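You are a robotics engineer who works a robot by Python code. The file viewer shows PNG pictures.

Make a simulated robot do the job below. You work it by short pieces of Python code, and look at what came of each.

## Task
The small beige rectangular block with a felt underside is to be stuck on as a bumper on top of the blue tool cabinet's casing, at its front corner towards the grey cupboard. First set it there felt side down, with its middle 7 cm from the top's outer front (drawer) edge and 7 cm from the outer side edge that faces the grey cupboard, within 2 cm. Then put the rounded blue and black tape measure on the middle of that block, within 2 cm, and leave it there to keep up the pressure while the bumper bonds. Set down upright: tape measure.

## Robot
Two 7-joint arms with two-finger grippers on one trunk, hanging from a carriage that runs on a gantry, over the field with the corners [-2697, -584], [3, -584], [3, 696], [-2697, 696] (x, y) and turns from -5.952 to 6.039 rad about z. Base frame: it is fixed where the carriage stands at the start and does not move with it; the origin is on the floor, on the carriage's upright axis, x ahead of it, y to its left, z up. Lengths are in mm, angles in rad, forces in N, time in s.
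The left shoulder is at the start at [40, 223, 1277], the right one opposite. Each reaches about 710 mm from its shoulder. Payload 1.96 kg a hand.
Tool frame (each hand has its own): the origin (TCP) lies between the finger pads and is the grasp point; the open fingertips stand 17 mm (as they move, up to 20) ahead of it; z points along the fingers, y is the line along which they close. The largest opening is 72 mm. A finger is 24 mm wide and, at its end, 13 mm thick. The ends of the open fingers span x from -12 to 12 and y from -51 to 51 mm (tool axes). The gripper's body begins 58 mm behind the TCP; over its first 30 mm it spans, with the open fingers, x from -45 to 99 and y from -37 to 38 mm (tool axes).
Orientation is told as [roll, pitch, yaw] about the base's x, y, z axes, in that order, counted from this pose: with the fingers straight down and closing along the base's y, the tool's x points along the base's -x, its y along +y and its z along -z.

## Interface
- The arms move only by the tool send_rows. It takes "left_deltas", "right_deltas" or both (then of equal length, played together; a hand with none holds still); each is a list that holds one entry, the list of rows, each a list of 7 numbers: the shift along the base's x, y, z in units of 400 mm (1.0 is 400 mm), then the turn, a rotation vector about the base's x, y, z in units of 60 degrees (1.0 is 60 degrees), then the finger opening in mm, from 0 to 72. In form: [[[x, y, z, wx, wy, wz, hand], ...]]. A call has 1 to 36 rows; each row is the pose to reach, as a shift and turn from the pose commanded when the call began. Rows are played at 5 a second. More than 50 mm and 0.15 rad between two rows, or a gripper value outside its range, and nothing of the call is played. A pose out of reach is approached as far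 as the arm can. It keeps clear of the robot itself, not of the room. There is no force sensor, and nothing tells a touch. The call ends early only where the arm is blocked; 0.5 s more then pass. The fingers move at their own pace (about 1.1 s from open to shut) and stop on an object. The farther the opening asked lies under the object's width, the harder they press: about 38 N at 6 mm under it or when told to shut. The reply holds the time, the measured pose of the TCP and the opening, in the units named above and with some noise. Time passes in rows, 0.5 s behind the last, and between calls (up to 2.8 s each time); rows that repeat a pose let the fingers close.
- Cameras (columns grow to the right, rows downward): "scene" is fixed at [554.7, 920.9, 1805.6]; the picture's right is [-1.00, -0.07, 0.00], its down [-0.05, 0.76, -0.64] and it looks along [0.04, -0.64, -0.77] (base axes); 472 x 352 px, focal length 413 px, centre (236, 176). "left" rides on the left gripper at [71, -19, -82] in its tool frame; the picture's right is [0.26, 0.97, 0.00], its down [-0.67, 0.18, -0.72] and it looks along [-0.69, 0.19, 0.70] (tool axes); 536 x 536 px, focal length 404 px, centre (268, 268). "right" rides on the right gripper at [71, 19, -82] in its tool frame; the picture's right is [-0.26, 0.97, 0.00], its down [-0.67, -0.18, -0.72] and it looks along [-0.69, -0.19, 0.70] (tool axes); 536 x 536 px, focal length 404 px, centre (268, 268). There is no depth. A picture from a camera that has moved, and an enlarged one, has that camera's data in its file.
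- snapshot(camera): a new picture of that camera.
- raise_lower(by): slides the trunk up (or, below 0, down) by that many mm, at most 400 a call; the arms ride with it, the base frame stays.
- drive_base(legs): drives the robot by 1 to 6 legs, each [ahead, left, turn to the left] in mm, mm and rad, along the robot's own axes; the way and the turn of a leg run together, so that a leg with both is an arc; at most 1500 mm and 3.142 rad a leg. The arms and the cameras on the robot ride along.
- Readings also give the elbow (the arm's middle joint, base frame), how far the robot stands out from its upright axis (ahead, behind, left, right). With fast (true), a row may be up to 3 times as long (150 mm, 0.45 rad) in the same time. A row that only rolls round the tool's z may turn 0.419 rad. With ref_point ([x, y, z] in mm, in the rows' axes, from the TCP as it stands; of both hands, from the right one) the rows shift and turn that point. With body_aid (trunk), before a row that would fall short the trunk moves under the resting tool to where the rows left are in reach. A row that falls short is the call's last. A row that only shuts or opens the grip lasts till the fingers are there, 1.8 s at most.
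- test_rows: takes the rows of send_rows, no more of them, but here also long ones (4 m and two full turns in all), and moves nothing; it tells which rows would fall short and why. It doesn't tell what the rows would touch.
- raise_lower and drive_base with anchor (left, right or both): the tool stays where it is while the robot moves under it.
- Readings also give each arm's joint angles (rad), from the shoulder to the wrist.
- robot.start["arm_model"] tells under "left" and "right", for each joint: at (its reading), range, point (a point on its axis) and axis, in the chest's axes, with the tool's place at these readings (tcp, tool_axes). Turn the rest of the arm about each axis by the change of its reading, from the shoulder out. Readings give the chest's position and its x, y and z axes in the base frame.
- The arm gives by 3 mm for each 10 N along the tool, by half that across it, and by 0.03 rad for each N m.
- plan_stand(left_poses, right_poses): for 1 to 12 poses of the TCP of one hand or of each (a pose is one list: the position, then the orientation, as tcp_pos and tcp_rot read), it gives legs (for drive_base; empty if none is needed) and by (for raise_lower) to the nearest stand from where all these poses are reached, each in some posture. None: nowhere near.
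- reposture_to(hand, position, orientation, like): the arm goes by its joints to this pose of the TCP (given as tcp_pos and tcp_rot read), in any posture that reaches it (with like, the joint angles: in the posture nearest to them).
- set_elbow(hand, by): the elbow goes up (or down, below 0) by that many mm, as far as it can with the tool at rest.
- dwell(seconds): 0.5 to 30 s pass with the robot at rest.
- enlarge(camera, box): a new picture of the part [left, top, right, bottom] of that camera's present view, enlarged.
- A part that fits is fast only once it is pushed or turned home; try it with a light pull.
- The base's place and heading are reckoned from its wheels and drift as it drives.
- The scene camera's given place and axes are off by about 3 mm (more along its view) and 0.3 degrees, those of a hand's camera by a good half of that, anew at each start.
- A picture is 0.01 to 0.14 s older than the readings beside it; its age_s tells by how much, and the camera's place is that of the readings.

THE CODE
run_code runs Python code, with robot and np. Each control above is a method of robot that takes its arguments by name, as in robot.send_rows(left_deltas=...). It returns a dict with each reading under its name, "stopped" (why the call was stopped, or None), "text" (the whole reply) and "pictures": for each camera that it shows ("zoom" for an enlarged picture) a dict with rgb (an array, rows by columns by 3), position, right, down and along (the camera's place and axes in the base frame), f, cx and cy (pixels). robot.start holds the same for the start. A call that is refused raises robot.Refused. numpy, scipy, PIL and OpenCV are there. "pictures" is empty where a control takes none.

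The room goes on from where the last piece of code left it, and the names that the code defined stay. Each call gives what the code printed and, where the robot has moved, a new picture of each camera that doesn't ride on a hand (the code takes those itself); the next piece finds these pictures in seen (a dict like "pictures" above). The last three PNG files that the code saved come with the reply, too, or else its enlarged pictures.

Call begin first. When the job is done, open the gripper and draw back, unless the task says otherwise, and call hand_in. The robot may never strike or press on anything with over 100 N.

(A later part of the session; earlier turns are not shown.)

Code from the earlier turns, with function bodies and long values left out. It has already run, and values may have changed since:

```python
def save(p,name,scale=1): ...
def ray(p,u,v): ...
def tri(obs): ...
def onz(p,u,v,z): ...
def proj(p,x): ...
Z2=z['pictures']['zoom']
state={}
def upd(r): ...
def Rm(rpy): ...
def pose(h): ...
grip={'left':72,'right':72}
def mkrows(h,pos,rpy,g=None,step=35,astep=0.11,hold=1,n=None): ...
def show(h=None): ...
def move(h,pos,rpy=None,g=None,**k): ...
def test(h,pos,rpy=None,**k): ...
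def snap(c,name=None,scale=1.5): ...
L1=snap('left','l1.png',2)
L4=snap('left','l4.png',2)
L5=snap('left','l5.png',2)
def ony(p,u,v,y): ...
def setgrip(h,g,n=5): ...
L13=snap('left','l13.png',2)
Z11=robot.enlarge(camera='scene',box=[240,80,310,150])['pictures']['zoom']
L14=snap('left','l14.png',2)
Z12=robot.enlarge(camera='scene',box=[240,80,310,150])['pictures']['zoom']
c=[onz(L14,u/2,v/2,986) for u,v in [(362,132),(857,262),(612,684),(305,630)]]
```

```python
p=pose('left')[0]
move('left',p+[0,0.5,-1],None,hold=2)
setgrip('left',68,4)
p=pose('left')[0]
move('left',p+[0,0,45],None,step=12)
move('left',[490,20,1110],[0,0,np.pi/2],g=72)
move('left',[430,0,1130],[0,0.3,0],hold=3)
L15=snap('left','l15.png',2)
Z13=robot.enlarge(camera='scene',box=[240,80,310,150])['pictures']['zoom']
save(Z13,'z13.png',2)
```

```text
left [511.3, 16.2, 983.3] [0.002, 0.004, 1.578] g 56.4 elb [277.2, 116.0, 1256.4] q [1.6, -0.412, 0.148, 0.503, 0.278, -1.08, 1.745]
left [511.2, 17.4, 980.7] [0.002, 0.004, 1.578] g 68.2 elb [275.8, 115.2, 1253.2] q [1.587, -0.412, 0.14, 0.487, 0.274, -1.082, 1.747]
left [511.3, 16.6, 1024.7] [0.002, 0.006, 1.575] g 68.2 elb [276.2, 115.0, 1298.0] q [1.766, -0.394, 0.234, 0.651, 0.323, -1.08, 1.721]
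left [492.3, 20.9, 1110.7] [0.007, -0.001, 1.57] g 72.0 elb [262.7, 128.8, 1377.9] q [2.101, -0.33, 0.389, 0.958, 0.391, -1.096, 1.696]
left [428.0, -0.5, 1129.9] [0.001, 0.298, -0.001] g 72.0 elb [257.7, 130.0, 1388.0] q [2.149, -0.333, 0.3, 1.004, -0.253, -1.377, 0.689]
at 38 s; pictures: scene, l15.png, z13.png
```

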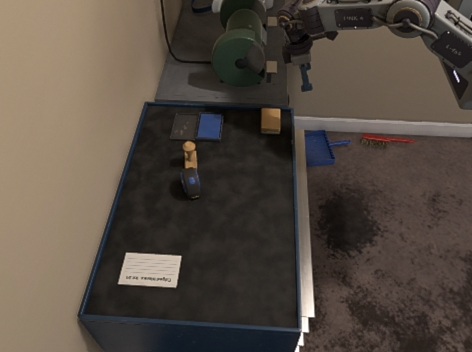

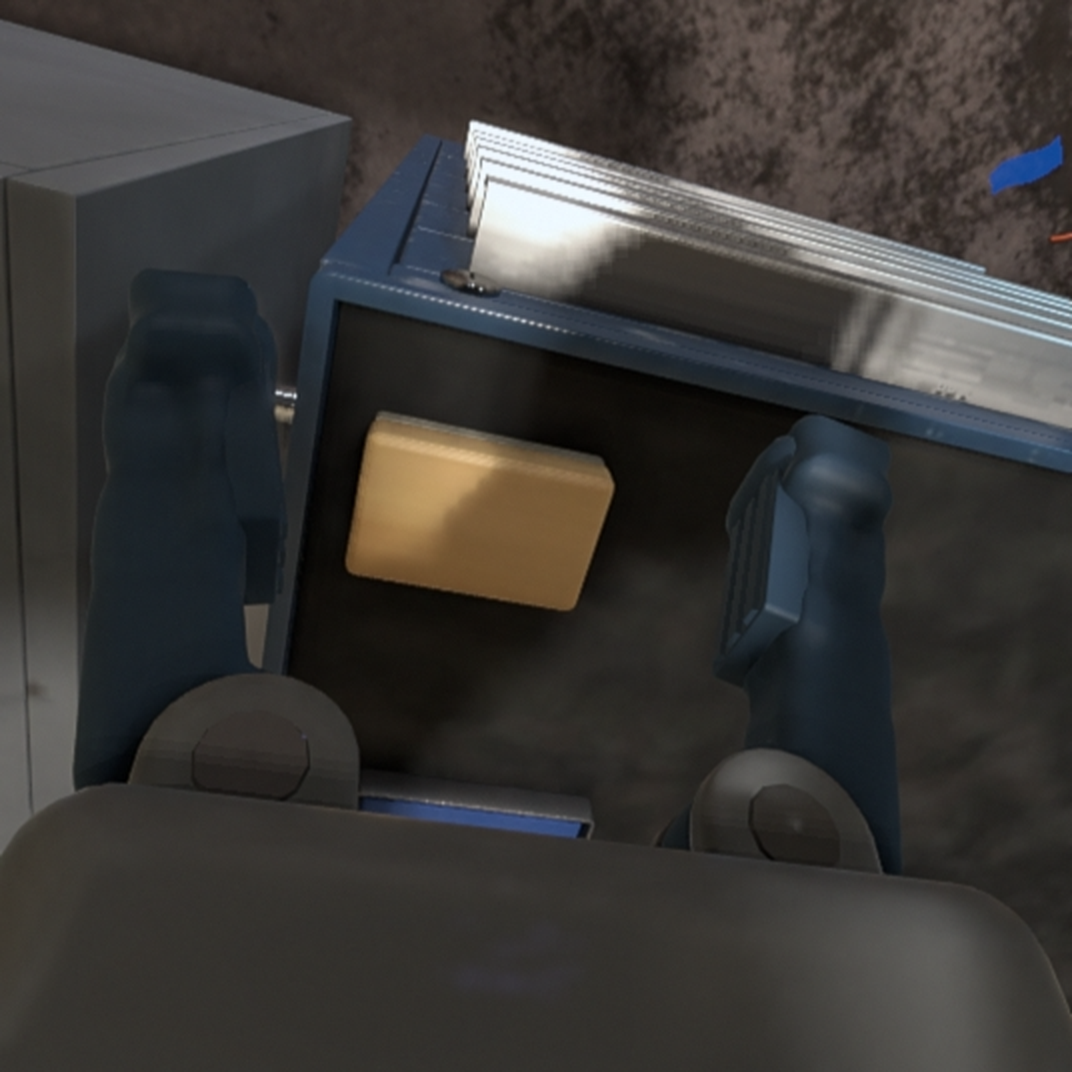

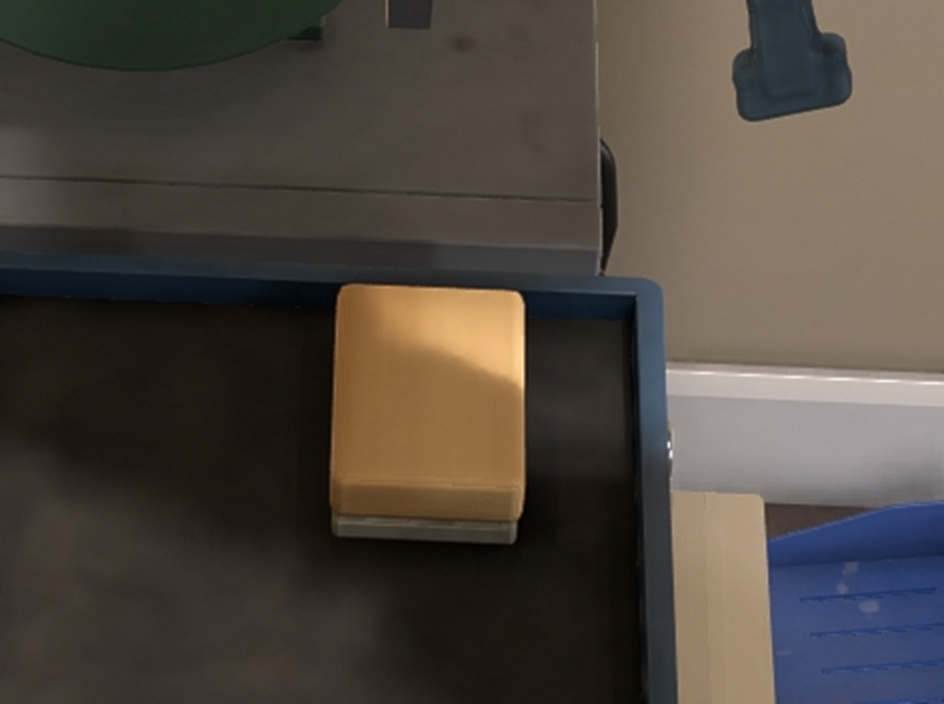

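```python
c=[onz(L15,u/2,v/2,985) for u,v in [(368,437),(616,487),(573,613),(344,572)]];print(c,np.mean(c,0))
print('outer corner',onz(L15,311/2,270/2,969),'inner',onz(L15,338/2,300/2,970))
move('left',[480,150,1150],[0,0,0])
move('left',[520,230,1130],[0,0,0],hold=3)
T1=snap('left','t1.png',2)
print(proj(T1,[705,270,995]))
move('left',[520,310,1130],[0,0,0],hold=3)
T2=snap('left','t2.png',2)
```

```text
[array([486.6, -28.4, 985. ]), array([486.6,  54.9, 985. ]), array([539. ,  54.5, 985. ]), array([538.1, -28.8, 985. ])] [512.575  13.05  985.   ]
outer corner [443.1 -53.9 969. ] inner [450.  -44.7 970. ]
left [479.2, 151.4, 1148.8] [-0.006, 0.001, 0.001] g 72.0 elb [235.8, 172.5, 1446.8] q [2.375, -0.192, -0.063, 1.358, -0.346, -0.99, 0.382]
left [521.2, 228.2, 1130.2] [0.004, 0.0, 0.002] g 72.0 elb [266.1, 216.6, 1401.7] q [2.183, -0.04, -0.18, 1.1, -0.353, -1.066, 0.241]
[256.52794306 300.58957526]
left [520.5, 309.2, 1132.0] [0.001, -0.001, 0.0] g 72.0 elb [269.6, 259.6, 1397.7] q [2.152, 0.108, -0.279, 1.028, -0.391, -1.098, 0.106]
at 42 s; pictures: scene, t1.png, t2.png
```

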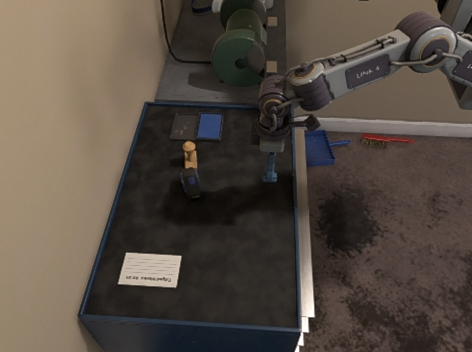

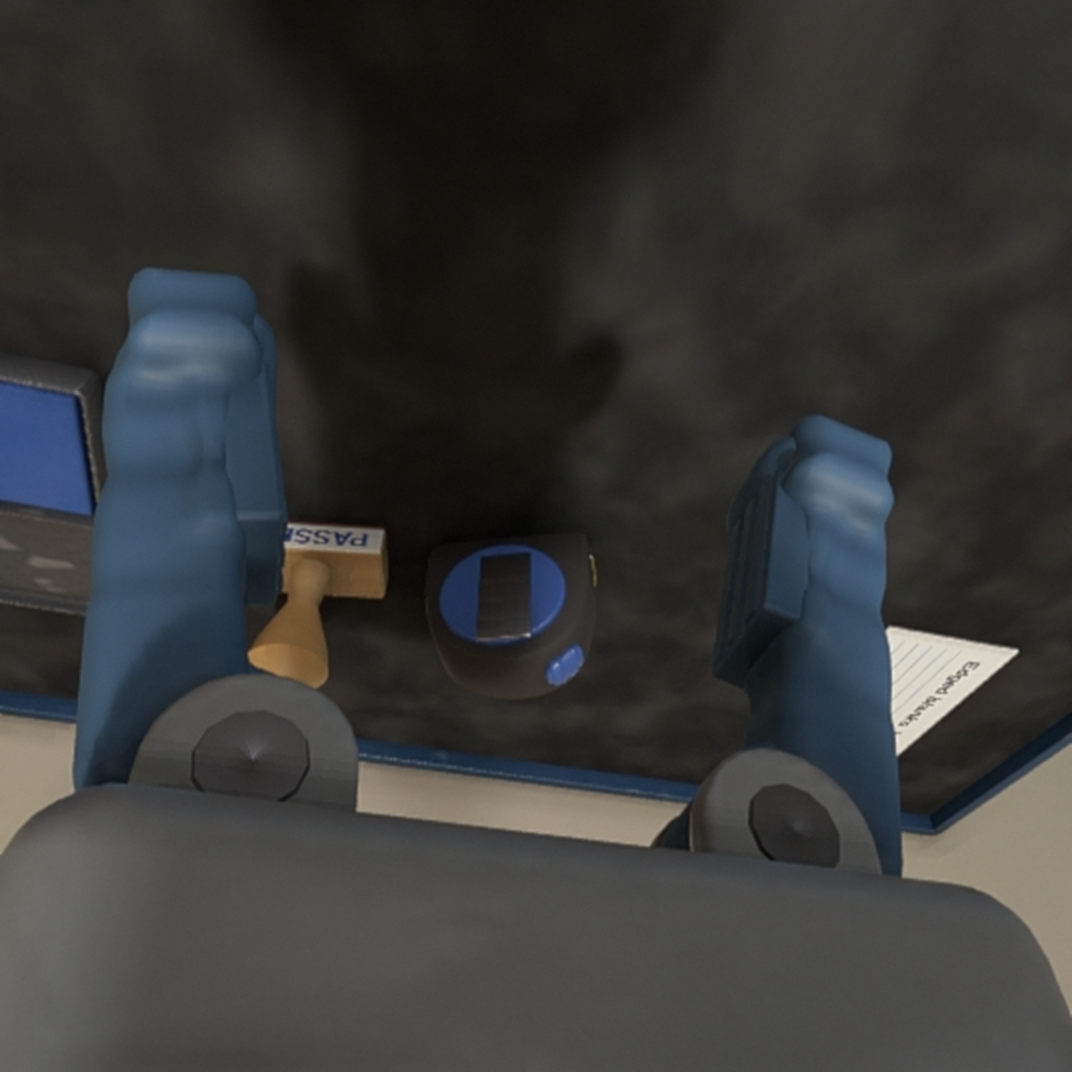

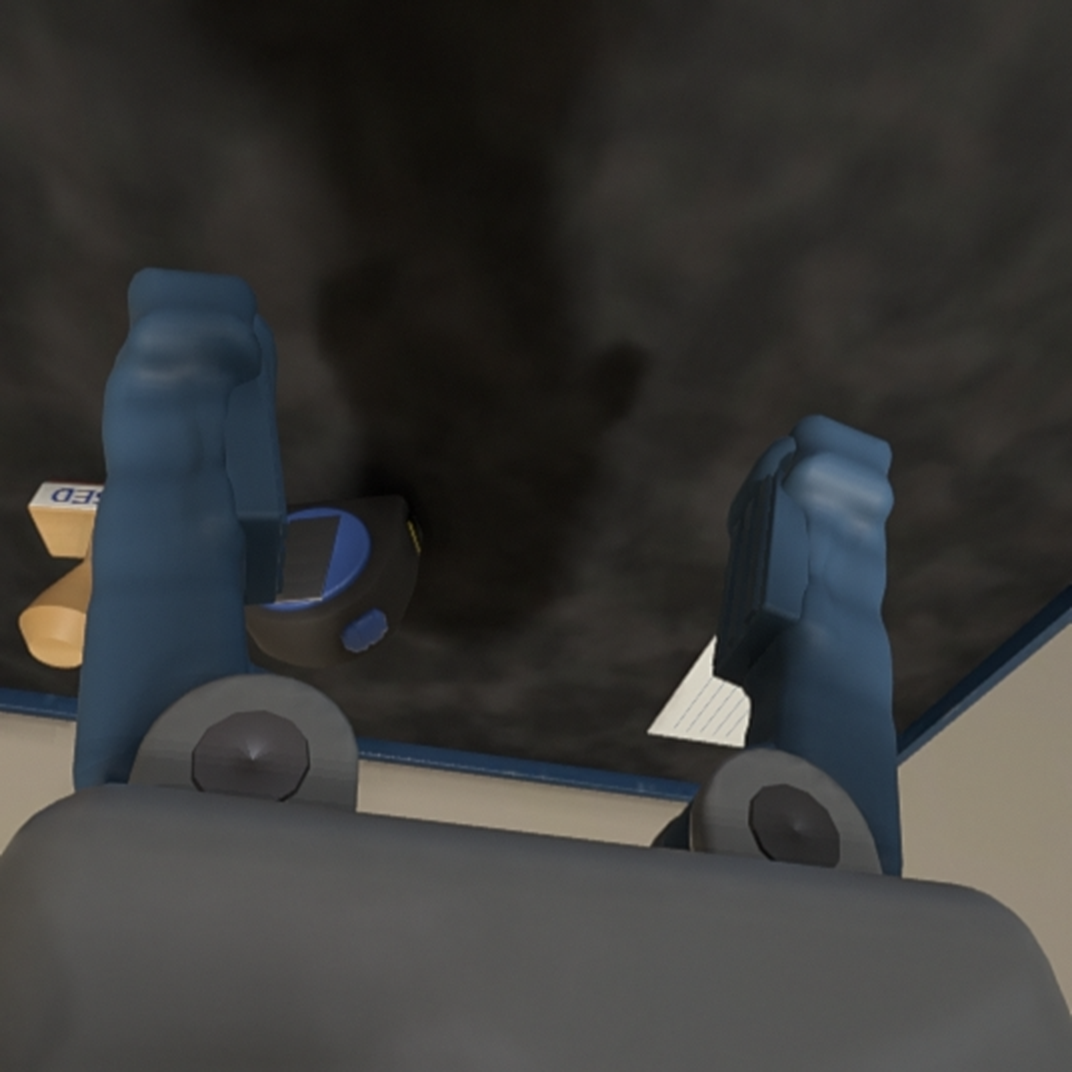

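```python
print('bottom edge',onz(T1,431/2,546/2,961),onz(T1,586/2,533/2,961),onz(T2,403/2,495/2,961))
print('clip low',tri([(T1,529/2,552/2),(T2,340/2,516/2)]),'clip top',tri([(T1,530/2,636/2),(T2,321/2,599/2)]))
print('button',tri([(T1,565/2,666/2),(T2,364/2,631/2)]),tri([(T1,565/2,666/2),(T2,364/2,631/2),(Z2,244,244)]))
print('stamp top',tri([(T1,288/2,664/2),(T2,62/2,633/2)]),tri([(T1,288/2,668/2),(Z2,230,83)]))
print('stamp base',onz(T1,386/2,528/2,963),onz(T2,43/2,483/2,963))
print('hook',tri([(T1,593/2,570/2),(T2,414/2,537/2),(Z2,258,317)]))
for yaw in (1.57+0.2,-1.57+0.2):
    print(robot.plan_stand(left_poses=[[710,260,1000,0,0,yaw],[710,260,1110,0,0,yaw],[512,16,1110,0,0,yaw-.2],[512,16,1025,0,0,yaw-.2]])['text'])
print(state['robot x, y, heading'],state['stands out'],state['chest position']); show()
```

```text
bottom edge [716.8 234.2 961. ] [690.6 299.2 961. ] [687.7 298.2 961. ]
clip low (array([695.2, 274.4, 973.6]), [0.6, 0.6]) clip top (array([ 694.7,  274.8, 1018.9]), [0.7, 0.7])
button (array([ 706.7,  292.7, 1021.6]), [0.8, 0.8]) (array([ 705.5,  291.7, 1023.6]), [0.4, 2.0, 2.2])
stamp top (array([ 720.8,  185.9, 1032.1]), [0.4, 0.4]) (array([ 727.2,  182.7, 1034.1]), [5.2, 5.2])
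stamp base [708.6 213.  963. ] [718.5 152.4 963. ]
hook (array([699.7, 304.7, 974.4]), [0.4, 1.8, 2.1])
legs: [[0.0, 150.0, 0.0], [0.0, 0.0, -1.047]]
by: 0.0
legs: [[0.0, 150.0, 0.0], [0.0, 0.0, -1.047]]
by: 0.0
[-0.1, -3.5, 0.001] [565.0, 94.0, 362.0, 441.0] [0.6, 0.3, 1276.3]
left [520.5, 309.2, 1132.0] [0.001, -0.001, 0.0] g 72.0 elb [269.6, 259.6, 1397.7] q [2.152, 0.108, -0.279, 1.028, -0.391, -1.098, 0.106]
right [280.3, -229.9, 1259.8] [0.001, -0.001, -0.001] g 71.8 elb [99.4, -371.0, 1486.3] q [2.958, 0.672, 0.799, 2.159, 1.279, -0.949, -0.365]
at 42 s; pictures: scene
```

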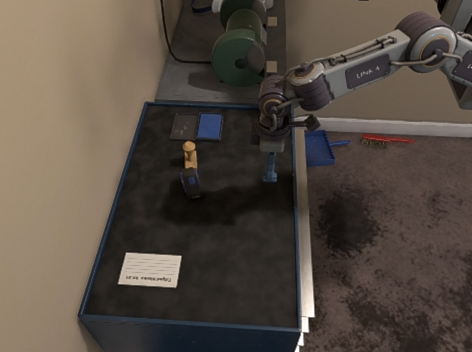

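```python
move('left',[500,270,1170],[0,0,0.6])
r=upd(robot.drive_base(legs=[[0,150,0],[0,0,-1.047]],anchor='left'))
print(r['text'])
```

```text
left [500.5, 270.7, 1168.8] [-0.003, -0.002, 0.596] g 72.0 elb [247.3, 242.9, 1441.7] q [2.349, 0.054, -0.14, 1.246, -0.14, -1.096, 0.583]
clock: 56.0
left_tcp_pos: [499.8, 266.3, 1168.7]
left_tcp_rot: [-0.006, 0.001, 0.582]
left_grip_width: 72.0
left_joint angles: [2.962, 0.176, -1.276, 2.182, -0.171, -0.733, 0.478]
left_elbow: [303.0, 211.9, 1525.3]
right_tcp_pos: [-62.5, -206.8, 1262.1]
right_tcp_rot: [0.001, 0.0, -1.06]
right_grip_width: 71.8
right_joint angles: [2.958, 0.674, 0.799, 2.161, 1.279, -0.948, -0.363]
right_elbow: [-272.9, -119.8, 1485.0]
trunk travel left (down, up): [-601.0, 239.0]
robot x, y, heading: [1.8, 150.3, -1.057]
stands out: [326.0, 94.0, 540.0, 442.0]
chest position: [0.2, 150.7, 1278.1]
chest axes: [[0.4889, -0.8723, 0.0], [0.8723, 0.4889, 0.0], [0.0, 0.0, 1.0]]
at 56 s; pictures: scene
```

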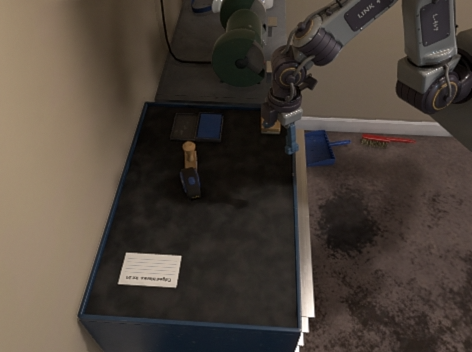

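```python
yT=np.pi/2+0.33
test('left',[717,272,1120],[0,0,yT])
test('left',[717,272,1000],[0,0,yT])
move('left',[560,270,1160],[0,0,1.2])
```

```text
every row is in reach
every row is in reach
left [560.3, 270.0, 1160.7] [-0.002, 0.003, 1.202] g 72.0 elb [359.7, 195.3, 1494.5] q [2.754, 0.33, -1.33, 1.901, -0.433, -0.782, 1.244]
at 58 s; pictures: scene
```

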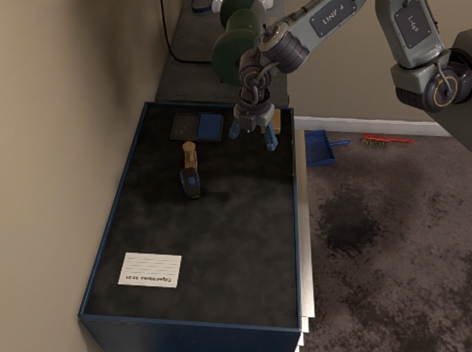

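```python
move('left',[730,230,1120],[0,0,yT],hold=3)
T3=snap('left','t3.png',2)
move('left',[717,272,1075],[0,0,yT],hold=3,step=20)
T4=snap('left','t4.png',2)
Z14=robot.enlarge(camera='scene',box=[150,130,230,210])['pictures']['zoom']
save(Z14,'z14.png',2)
```

```text
left [729.6, 230.5, 1120.5] [0.001, -0.006, 1.898] g 72.0 elb [461.6, 225.7, 1359.3] q [2.318, 0.929, -0.679, 0.759, -0.098, -1.232, 1.965]
left [717.1, 270.6, 1074.2] [0.002, 0.005, 1.907] g 72.0 elb [461.9, 246.1, 1350.4] q [2.36, 1.004, -0.754, 0.88, -0.112, -1.082, 1.897]
at 61 s; pictures: scene, t3.png, t4.png, z14.png
```

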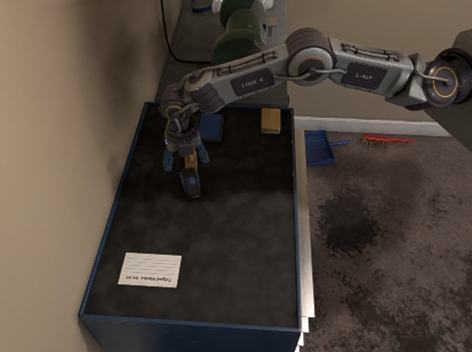

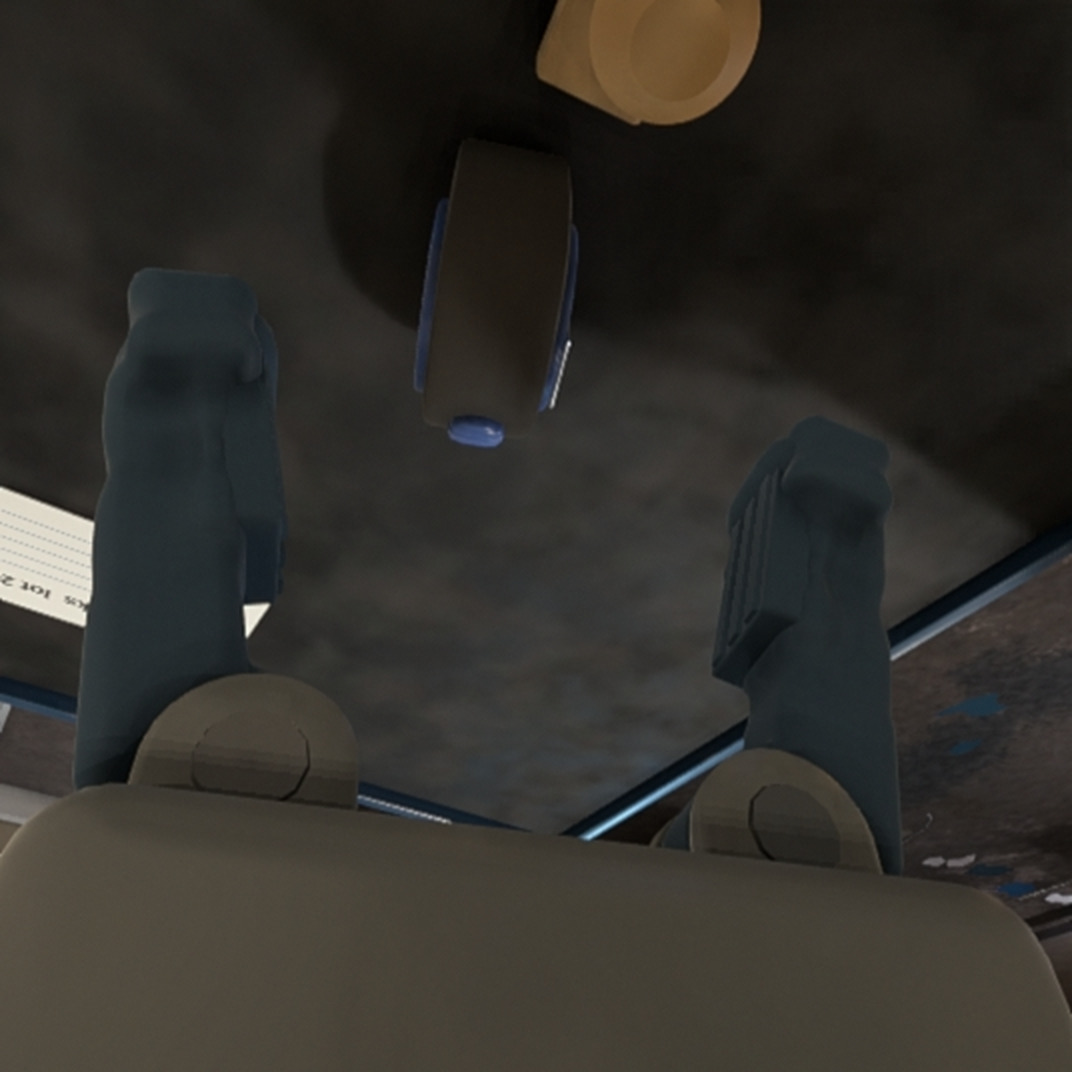

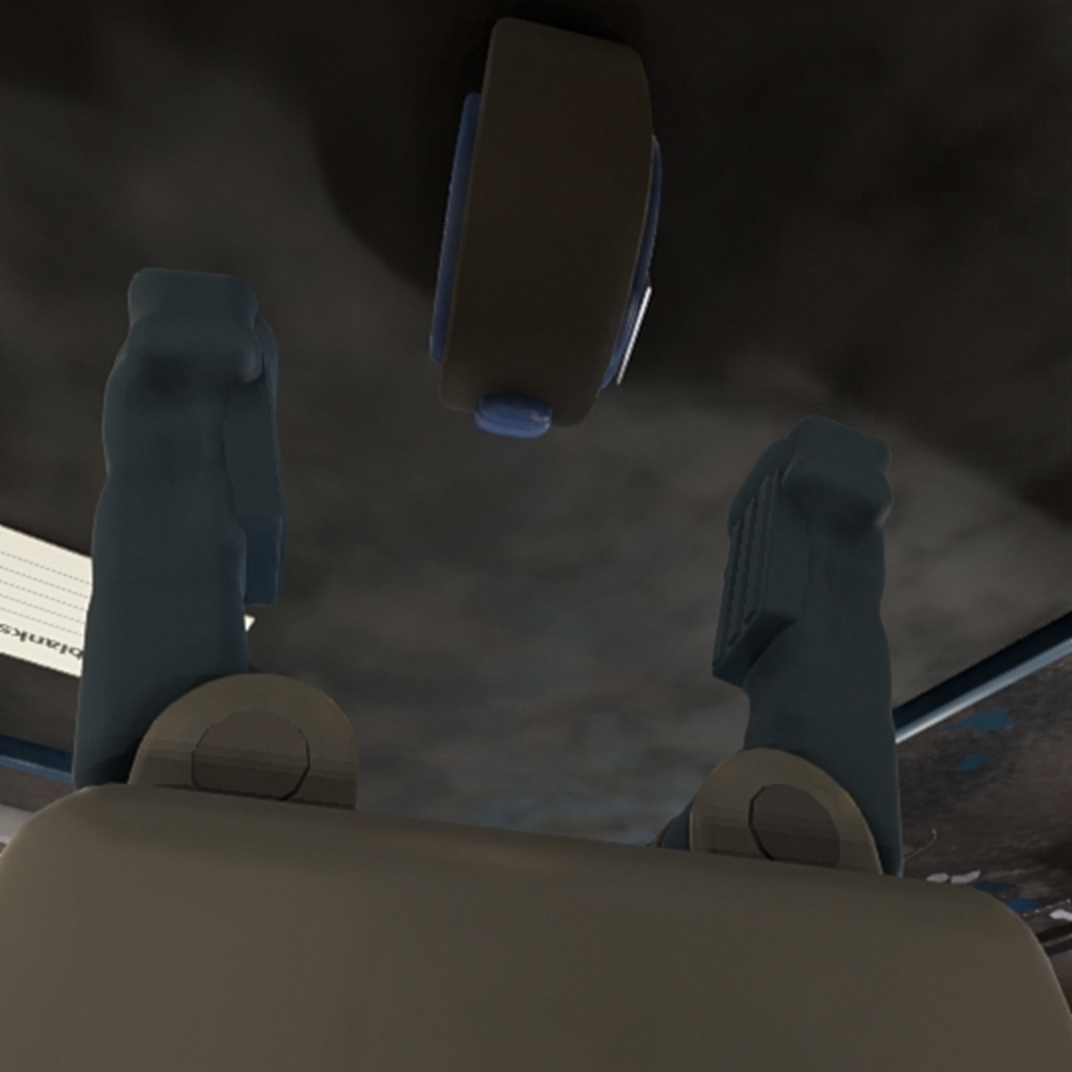

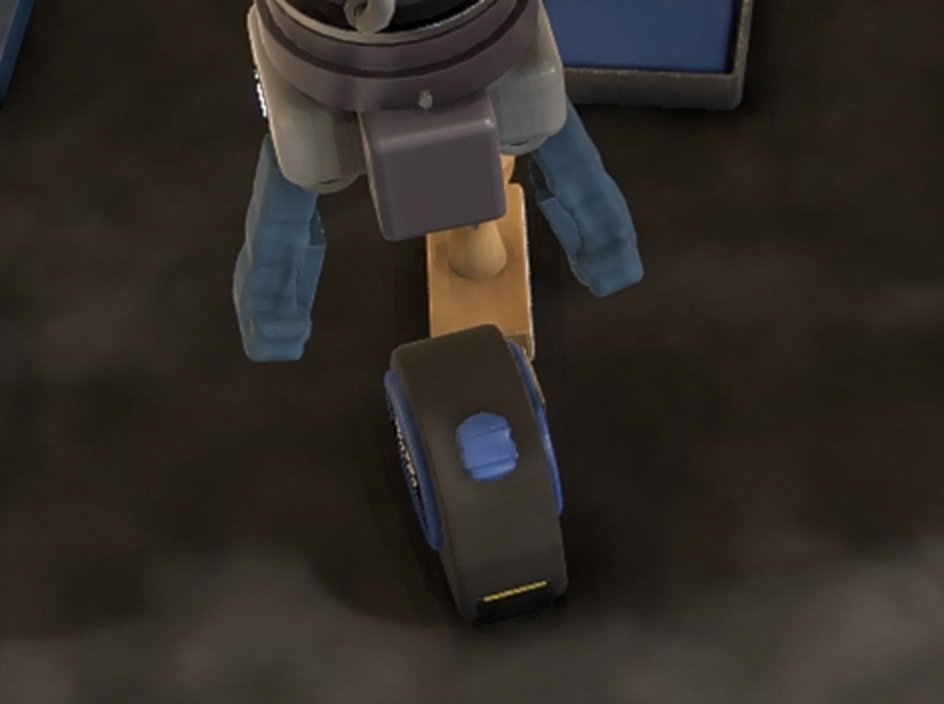

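```python
for p,pts in [(T3,[(569,342),(552,408)]),(T4,[(650,288),(619,383)])]:
    a,b=[onz(p,u/2,v/2,1019) for u,v in pts]; print('clip',a,b,np.arctan2(b[1]-a[1],b[0]-a[0])-np.pi/2)
print('button',onz(T3,476/2,431/2,1025),onz(T4,513/2,415/2,1025),tri([(T3,476/2,431/2),(T4,513/2,415/2)]))
print('clip tri',tri([(T3,569/2,342/2),(T4,650/2,288/2)]),tri([(T3,552/2,408/2),(T4,619/2,383/2)]))
print('back',[onz(T3,u/2,v/2,985) for u,v in [(459,141),(570,156)]],[onz(T4,u/2,v/2,985) for u,v in [(495,20),(641,48)]])
print('far disc',[onz(T3,u/2,v/2,z) for u,v,z in [(440,201,986),(415,388,1010)]],[onz(T4,u/2,v/2,z) for u,v,z in [(467,95,988),(430,358,1012)]])
print('near disc',[onz(T3,u/2,v/2,z) for u,v,z in [(578,232,986),(546,410,1010)]],[onz(T4,u/2,v/2,z) for u,v,z in [(659,145,988),(608,387,1012)]])
# scene
print('scene hook',onz(Z14,484/2,599/2,979),onz(Z14,547/2,583/2,979))
print('scene back',onz(Z14,393/2,349/2,1025),onz(Z14,497/2,323/2,1025))
# side profile from T1 on the near face plane
def onplane(p,u,v,x0,n):
    o,d=ray(p,u,v);return (o+d*((np.array(x0)-o)@n)/(d@n)).round(1)
n=np.array([np.cos(.33),np.sin(.33),0])
print('disc',[onplane(T1,u/2,v/2,[697.5,274.6,1000],n) for u,v in [(440,597),(566,590),(503,545),(503,645)]])
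print('body',[onplane(T1,u/2,v/2,[700,275.5,1000],n) for u,v in [(427,590),(431,546),(586,533)]], 'top',onplane(T1,515/2,699/2,[726,285,1000],n))
```

```text
clip [ 697.2  261.  1019. ] [ 688.8  281.  1019. ] 0.39762799152213324
clip [ 698.2  259.9 1019. ] [ 689.8  279.5 1019. ] 0.40489178628508693
button [ 704.4  295.5 1025. ] [ 705.5  294.5 1025. ] (array([ 706.2,  292.7, 1028.3]), [0.6, 0.6])
clip tri (array([ 699.5,  258.6, 1023.3]), [0.5, 0.5]) (array([ 691.7,  277.3, 1024.3]), [0.7, 0.7])
back [array([741.7, 245.6, 985. ]), array([715.9, 232.8, 985. ])] [array([741.3, 247.2, 985. ]), array([716.3, 235.6, 985. ])]
far disc [array([738.3, 261.4, 986. ]), array([ 721.4,  302.6, 1010. ])] [array([739.3, 260. , 988. ]), array([ 722.5,  300.2, 1012. ])]
near disc [array([702.5, 247.8, 986. ]), array([ 685.8,  288.1, 1010. ])] [array([703.2, 246.3, 988. ]), array([ 687.6,  285.1, 1012. ])]
scene hook [708.9 309.8 979. ] [691.8 302.9 979. ]
scene back [ 738.3  257.7 1025. ] [ 710.2  245.9 1025. ]
disc [array([709.4, 239.8, 995.7]), array([692.4, 289.4, 994.9]), array([701.1, 264. , 967.4]), array([ 700.7,  265.3, 1021.8])]
body [array([714. , 234.5, 989.3]), array([714.2, 233.9, 963.5]), array([691.7, 299.6, 959.8])] top [ 728.6  277.3 1027. ]
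at 61 s; pictures: none, as the robot has not moved
```

```python
yT=np.pi/2+0.40
move('left',[712.5,273,1060],[0,0,yT],hold=2,step=10)
move('left',[712.5,273,1030],[0,0,yT],hold=3,step=10)
T5=snap('left','t5.png',2)
Z15=robot.enlarge(camera='scene',box=[150,130,230,210])['pictures']['zoom']
save(Z15,'z15.png',2)
```

```text
left [713.2, 274.0, 1060.5] [0.003, -0.003, 1.965] g 72.0 elb [467.6, 246.9, 1349.1] q [2.344, 1.012, -0.74, 0.911, -0.086, -1.042, 1.929]
left [711.1, 273.5, 1030.7] [-0.005, -0.001, 1.973] g 72.0 elb [470.4, 248.7, 1332.9] q [2.241, 1.051, -0.651, 0.901, -0.08, -0.977, 1.937]
at 64 s; pictures: scene, t5.png, z15.png
```

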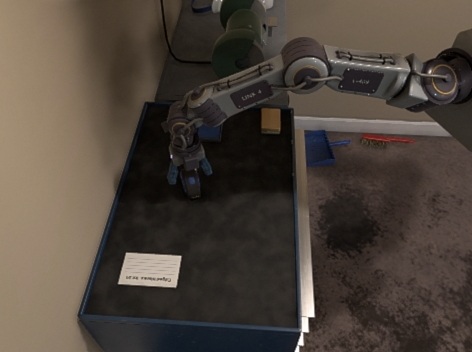

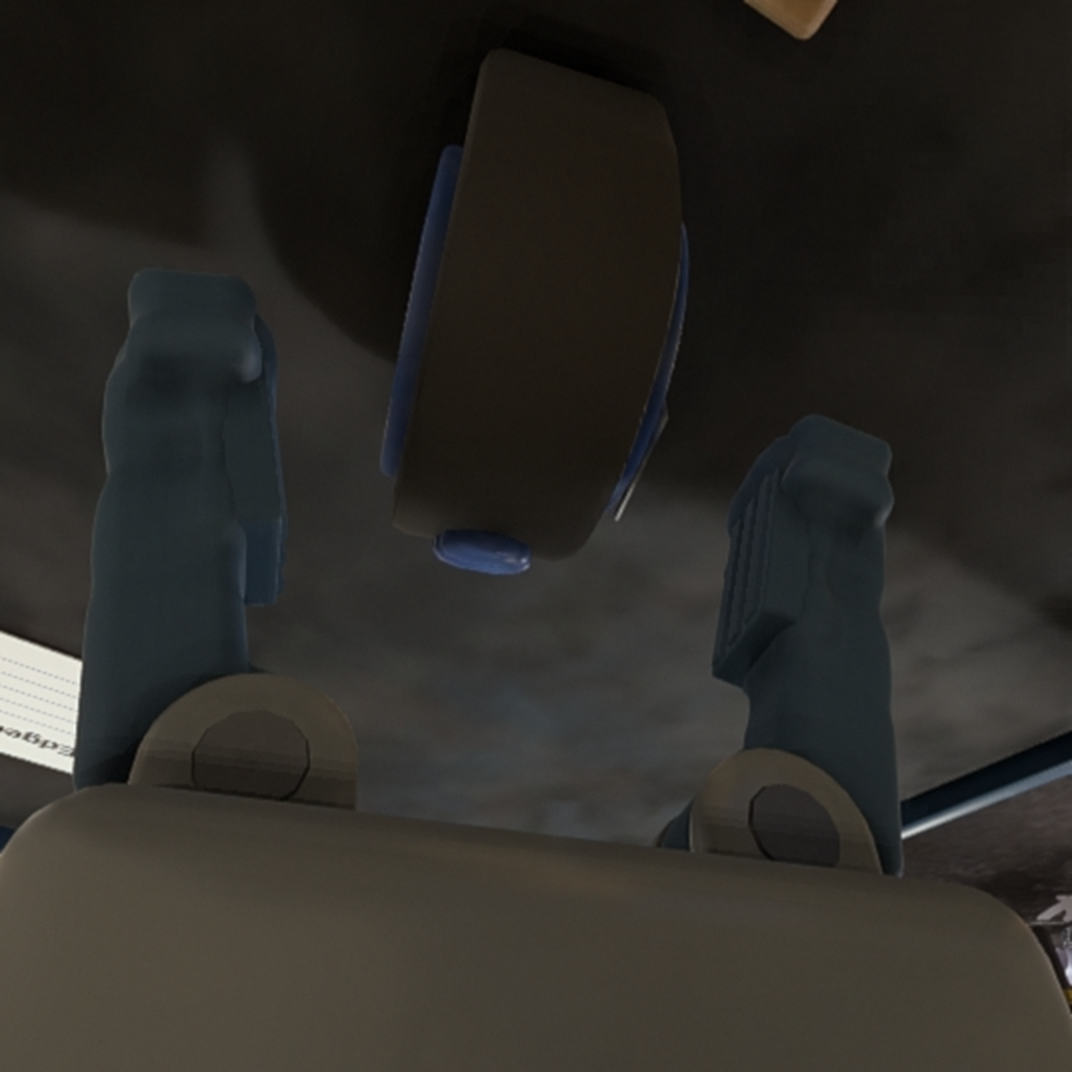

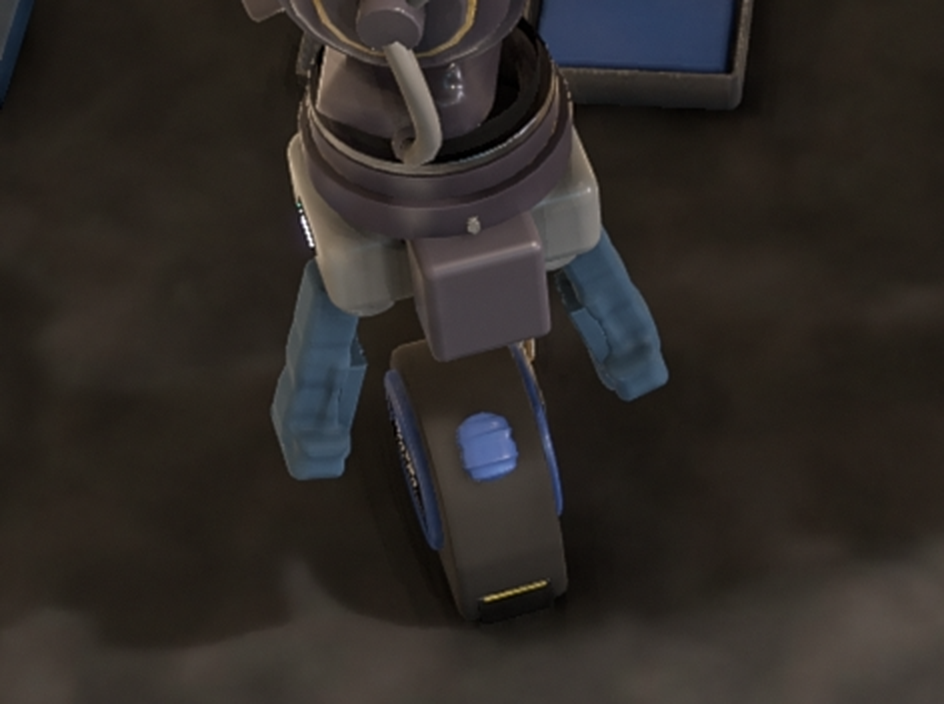

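```python
move('left',[712.3,273.3,997],[0,0,yT],hold=3,step=8)
T6=snap('left','t6.png',2)
setgrip('left',37,4)
setgrip('left',26,4)
Pt,Rt=pose('left'); rpyT=list(state['left_tcp_rot'])
T7=snap('left','t7.png',2)
Z16=robot.enlarge(camera='scene',box=[150,130,230,210])['pictures']['zoom']
save(Z16,'z16.png',2)
```

```text
left [711.7, 272.9, 995.2] [-0.005, -0.001, 1.973] g 72.0 elb [472.0, 246.5, 1300.4] q [2.042, 1.103, -0.48, 0.82, -0.089, -0.949, 1.946]
left [711.8, 273.0, 995.2] [0.003, -0.002, 1.972] g 36.8 elb [472.5, 248.1, 1300.6] q [2.023, 1.108, -0.464, 0.799, -0.091, -0.969, 1.948]
left [711.8, 272.9, 995.2] [0.003, -0.002, 1.972] g 32.2 elb [472.5, 248.1, 1300.6] q [2.023, 1.108, -0.463, 0.799, -0.091, -0.969, 1.948]
at 69 s; pictures: scene, t6.png, t7.png, z16.png
```

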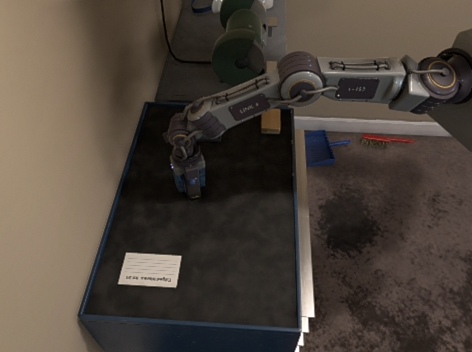

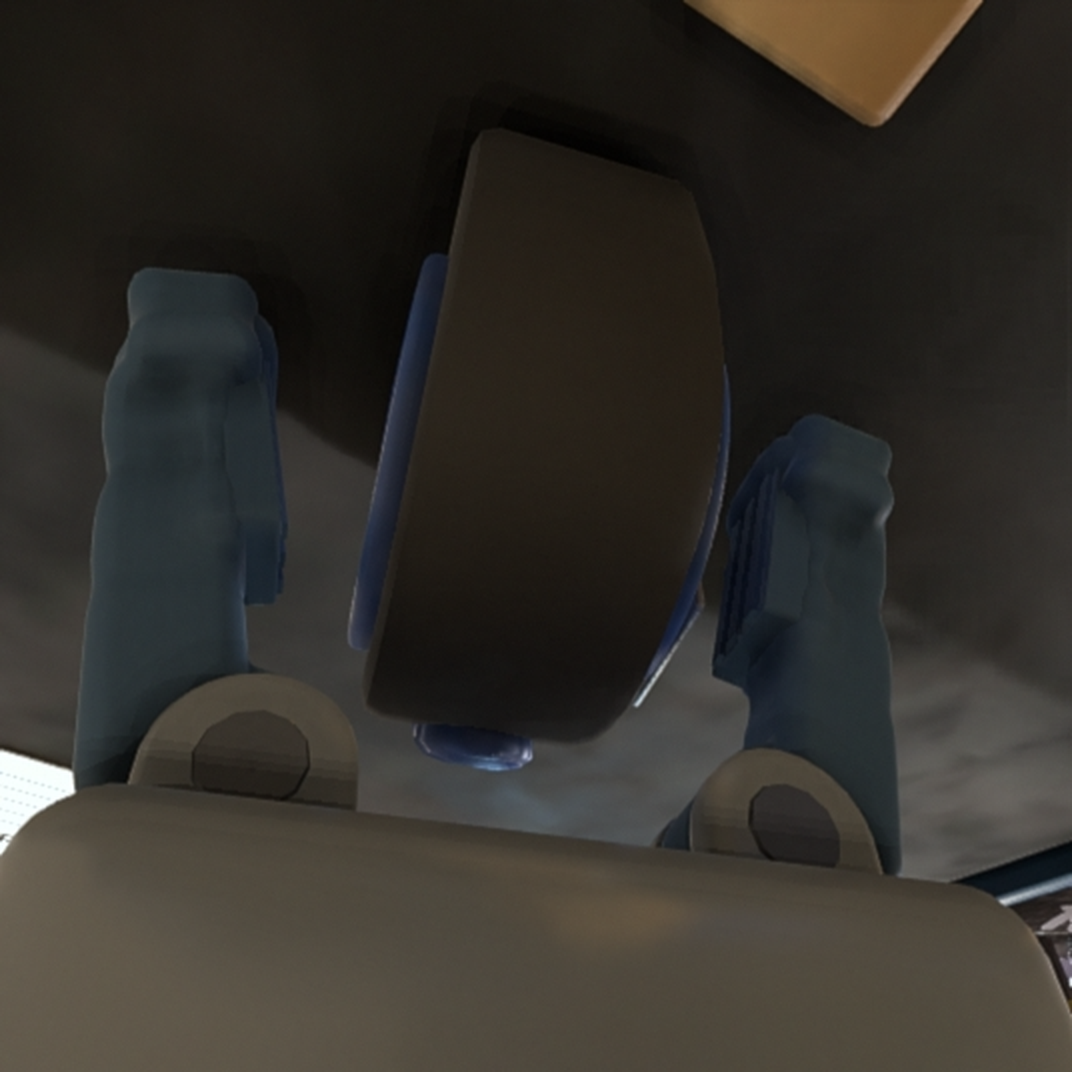

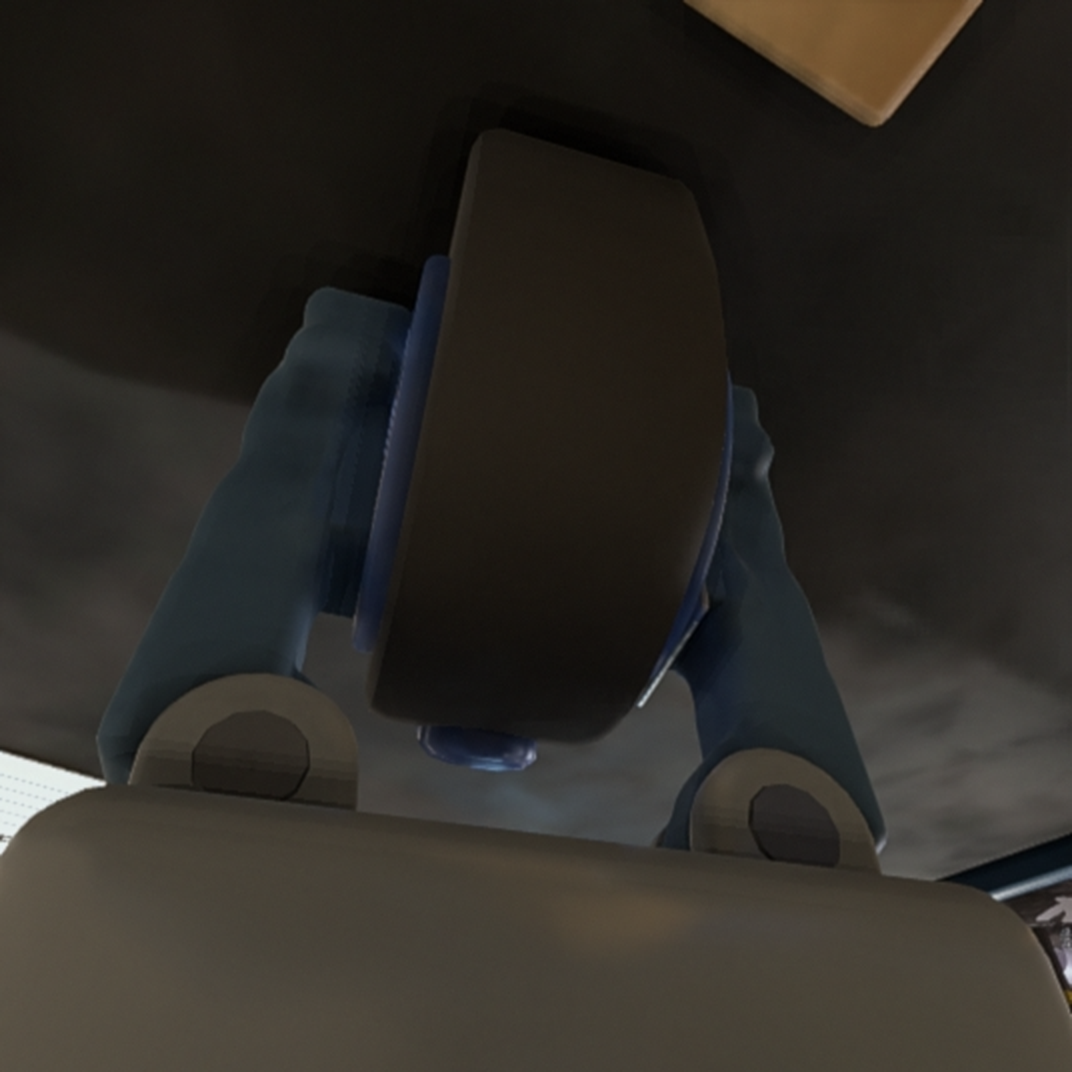

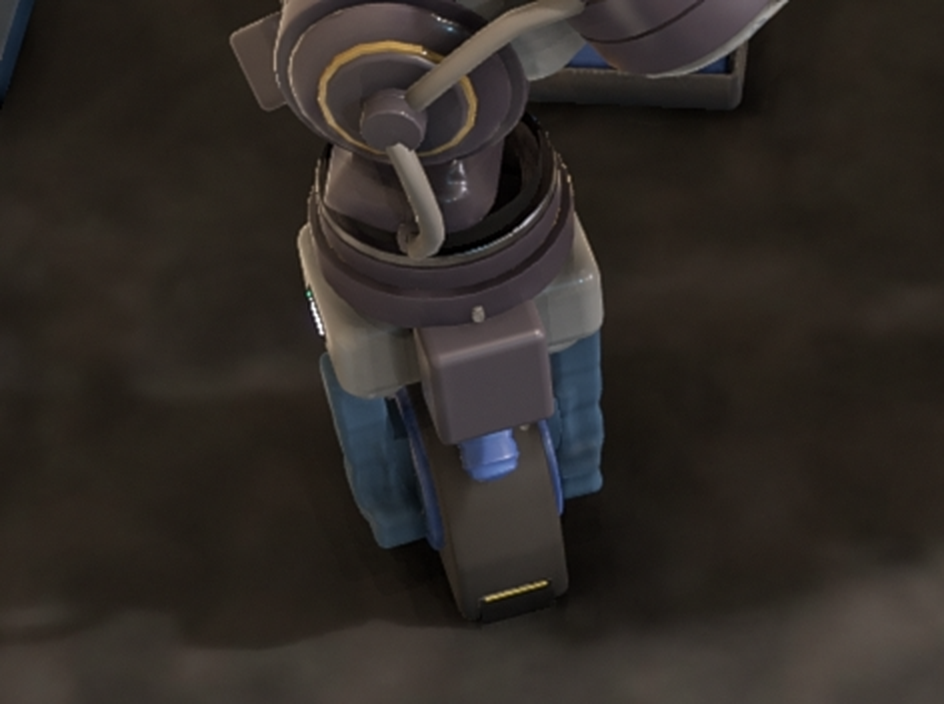

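```python
print(Pt,rpyT)
grip['left']=24
move('left',Pt+[0,0,25],rpyT,step=8,hold=1)
move('left',Pt+[0,0,105],rpyT,step=18,hold=2)
T8=snap('left','t8.png',2)
Z17=robot.enlarge(camera='scene',box=[140,110,230,200])['pictures']['zoom']
save(Z17,'z17.png',2)
test('left',[512,16,1090],[0,0,np.pi/2])
test('left',[512,16,1020],[0,0,np.pi/2])
```

```text
[711.8 272.9 995.2] [0.003, -0.002, 1.972]
left [712.4, 272.7, 1020.2] [0.003, -0.002, 1.974] g 32.2 elb [469.7, 246.8, 1322.7] q [2.178, 1.072, -0.586, 0.86, -0.066, -0.988, 1.929]
left [710.2, 272.7, 1099.3] [0.001, 0.0, 1.972] g 32.2 elb [458.5, 249.1, 1371.0] q [2.48, 0.949, -0.813, 0.948, -0.012, -1.101, 1.881]
every row is in reach
every row is in reach
at 71 s; pictures: scene, t8.png, z17.png
```

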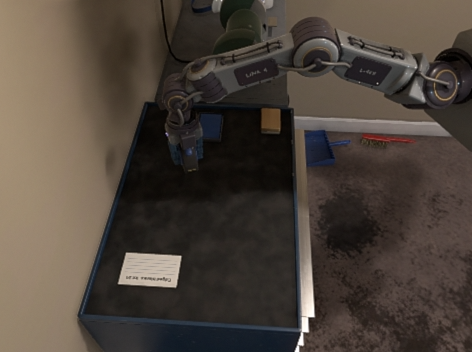

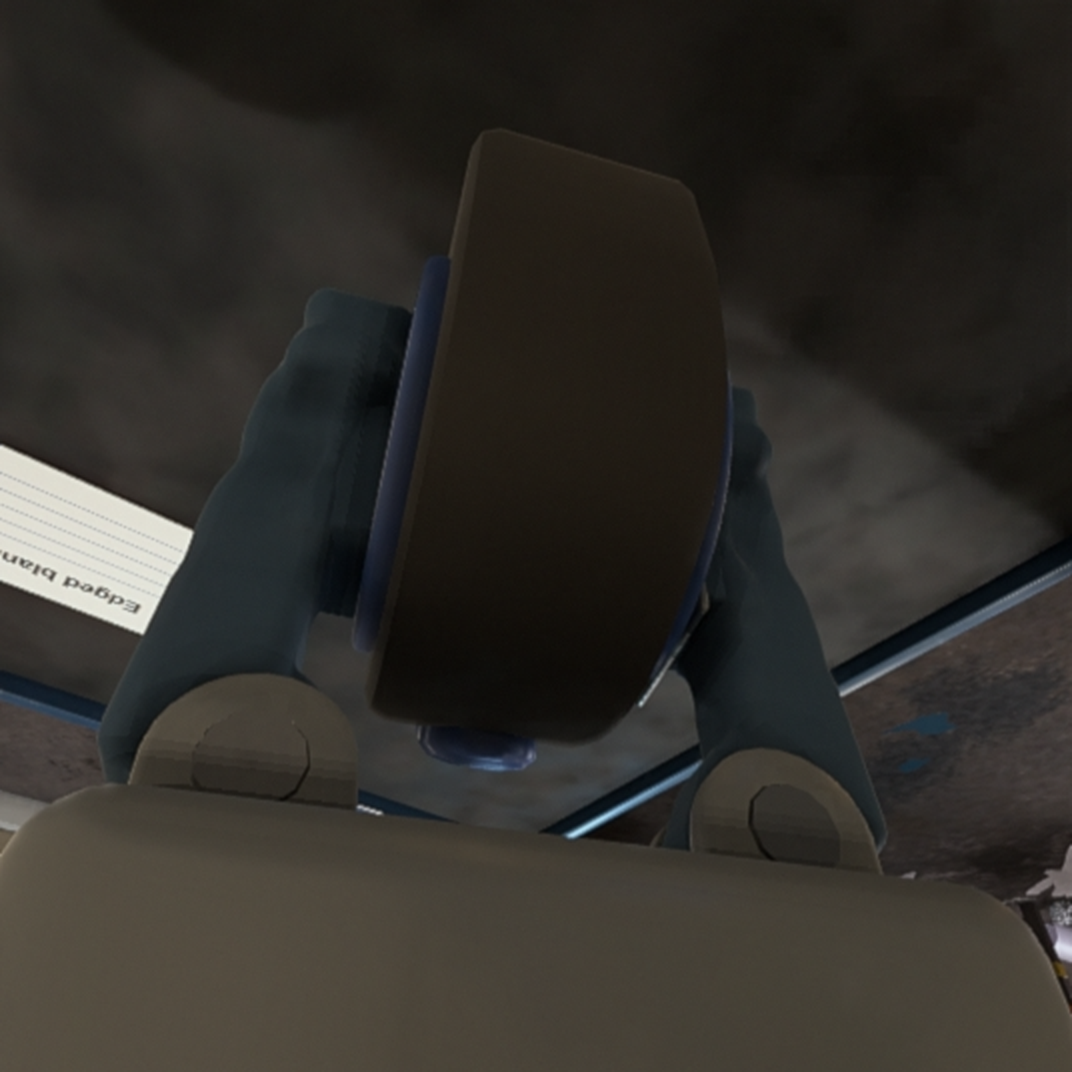

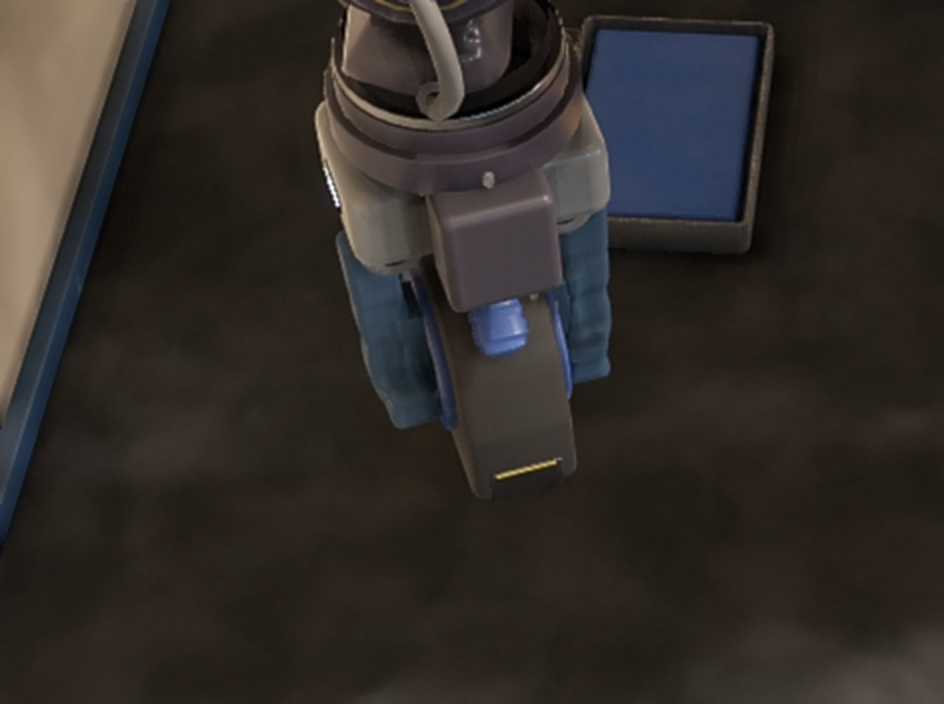

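```python
move('left',[580,210,1100],[0.0,-0.002,np.pi/2+0.15],step=25,hold=0)
move('left',[512,16,1075],[0.002,0.001,np.pi/2],step=22,hold=3)
T9=snap('left','t9.png',2)
Z18=robot.enlarge(camera='scene',box=[235,70,315,150])['pictures']['zoom']
save(Z18,'z18.png',2)
```

```text
left [581.6, 209.6, 1100.9] [0.003, -0.001, 1.717] g 32.2 elb [389.5, 202.2, 1470.8] q [2.704, 0.49, -0.972, 1.833, -0.14, -0.672, 1.817]
left [513.3, 15.3, 1075.3] [-0.001, 0.0, 1.571] g 32.2 elb [360.1, 110.9, 1460.4] q [2.484, 0.246, -0.403, 1.859, -0.075, -0.585, 2.204]
at 76 s; pictures: scene, t9.png, z18.png
```

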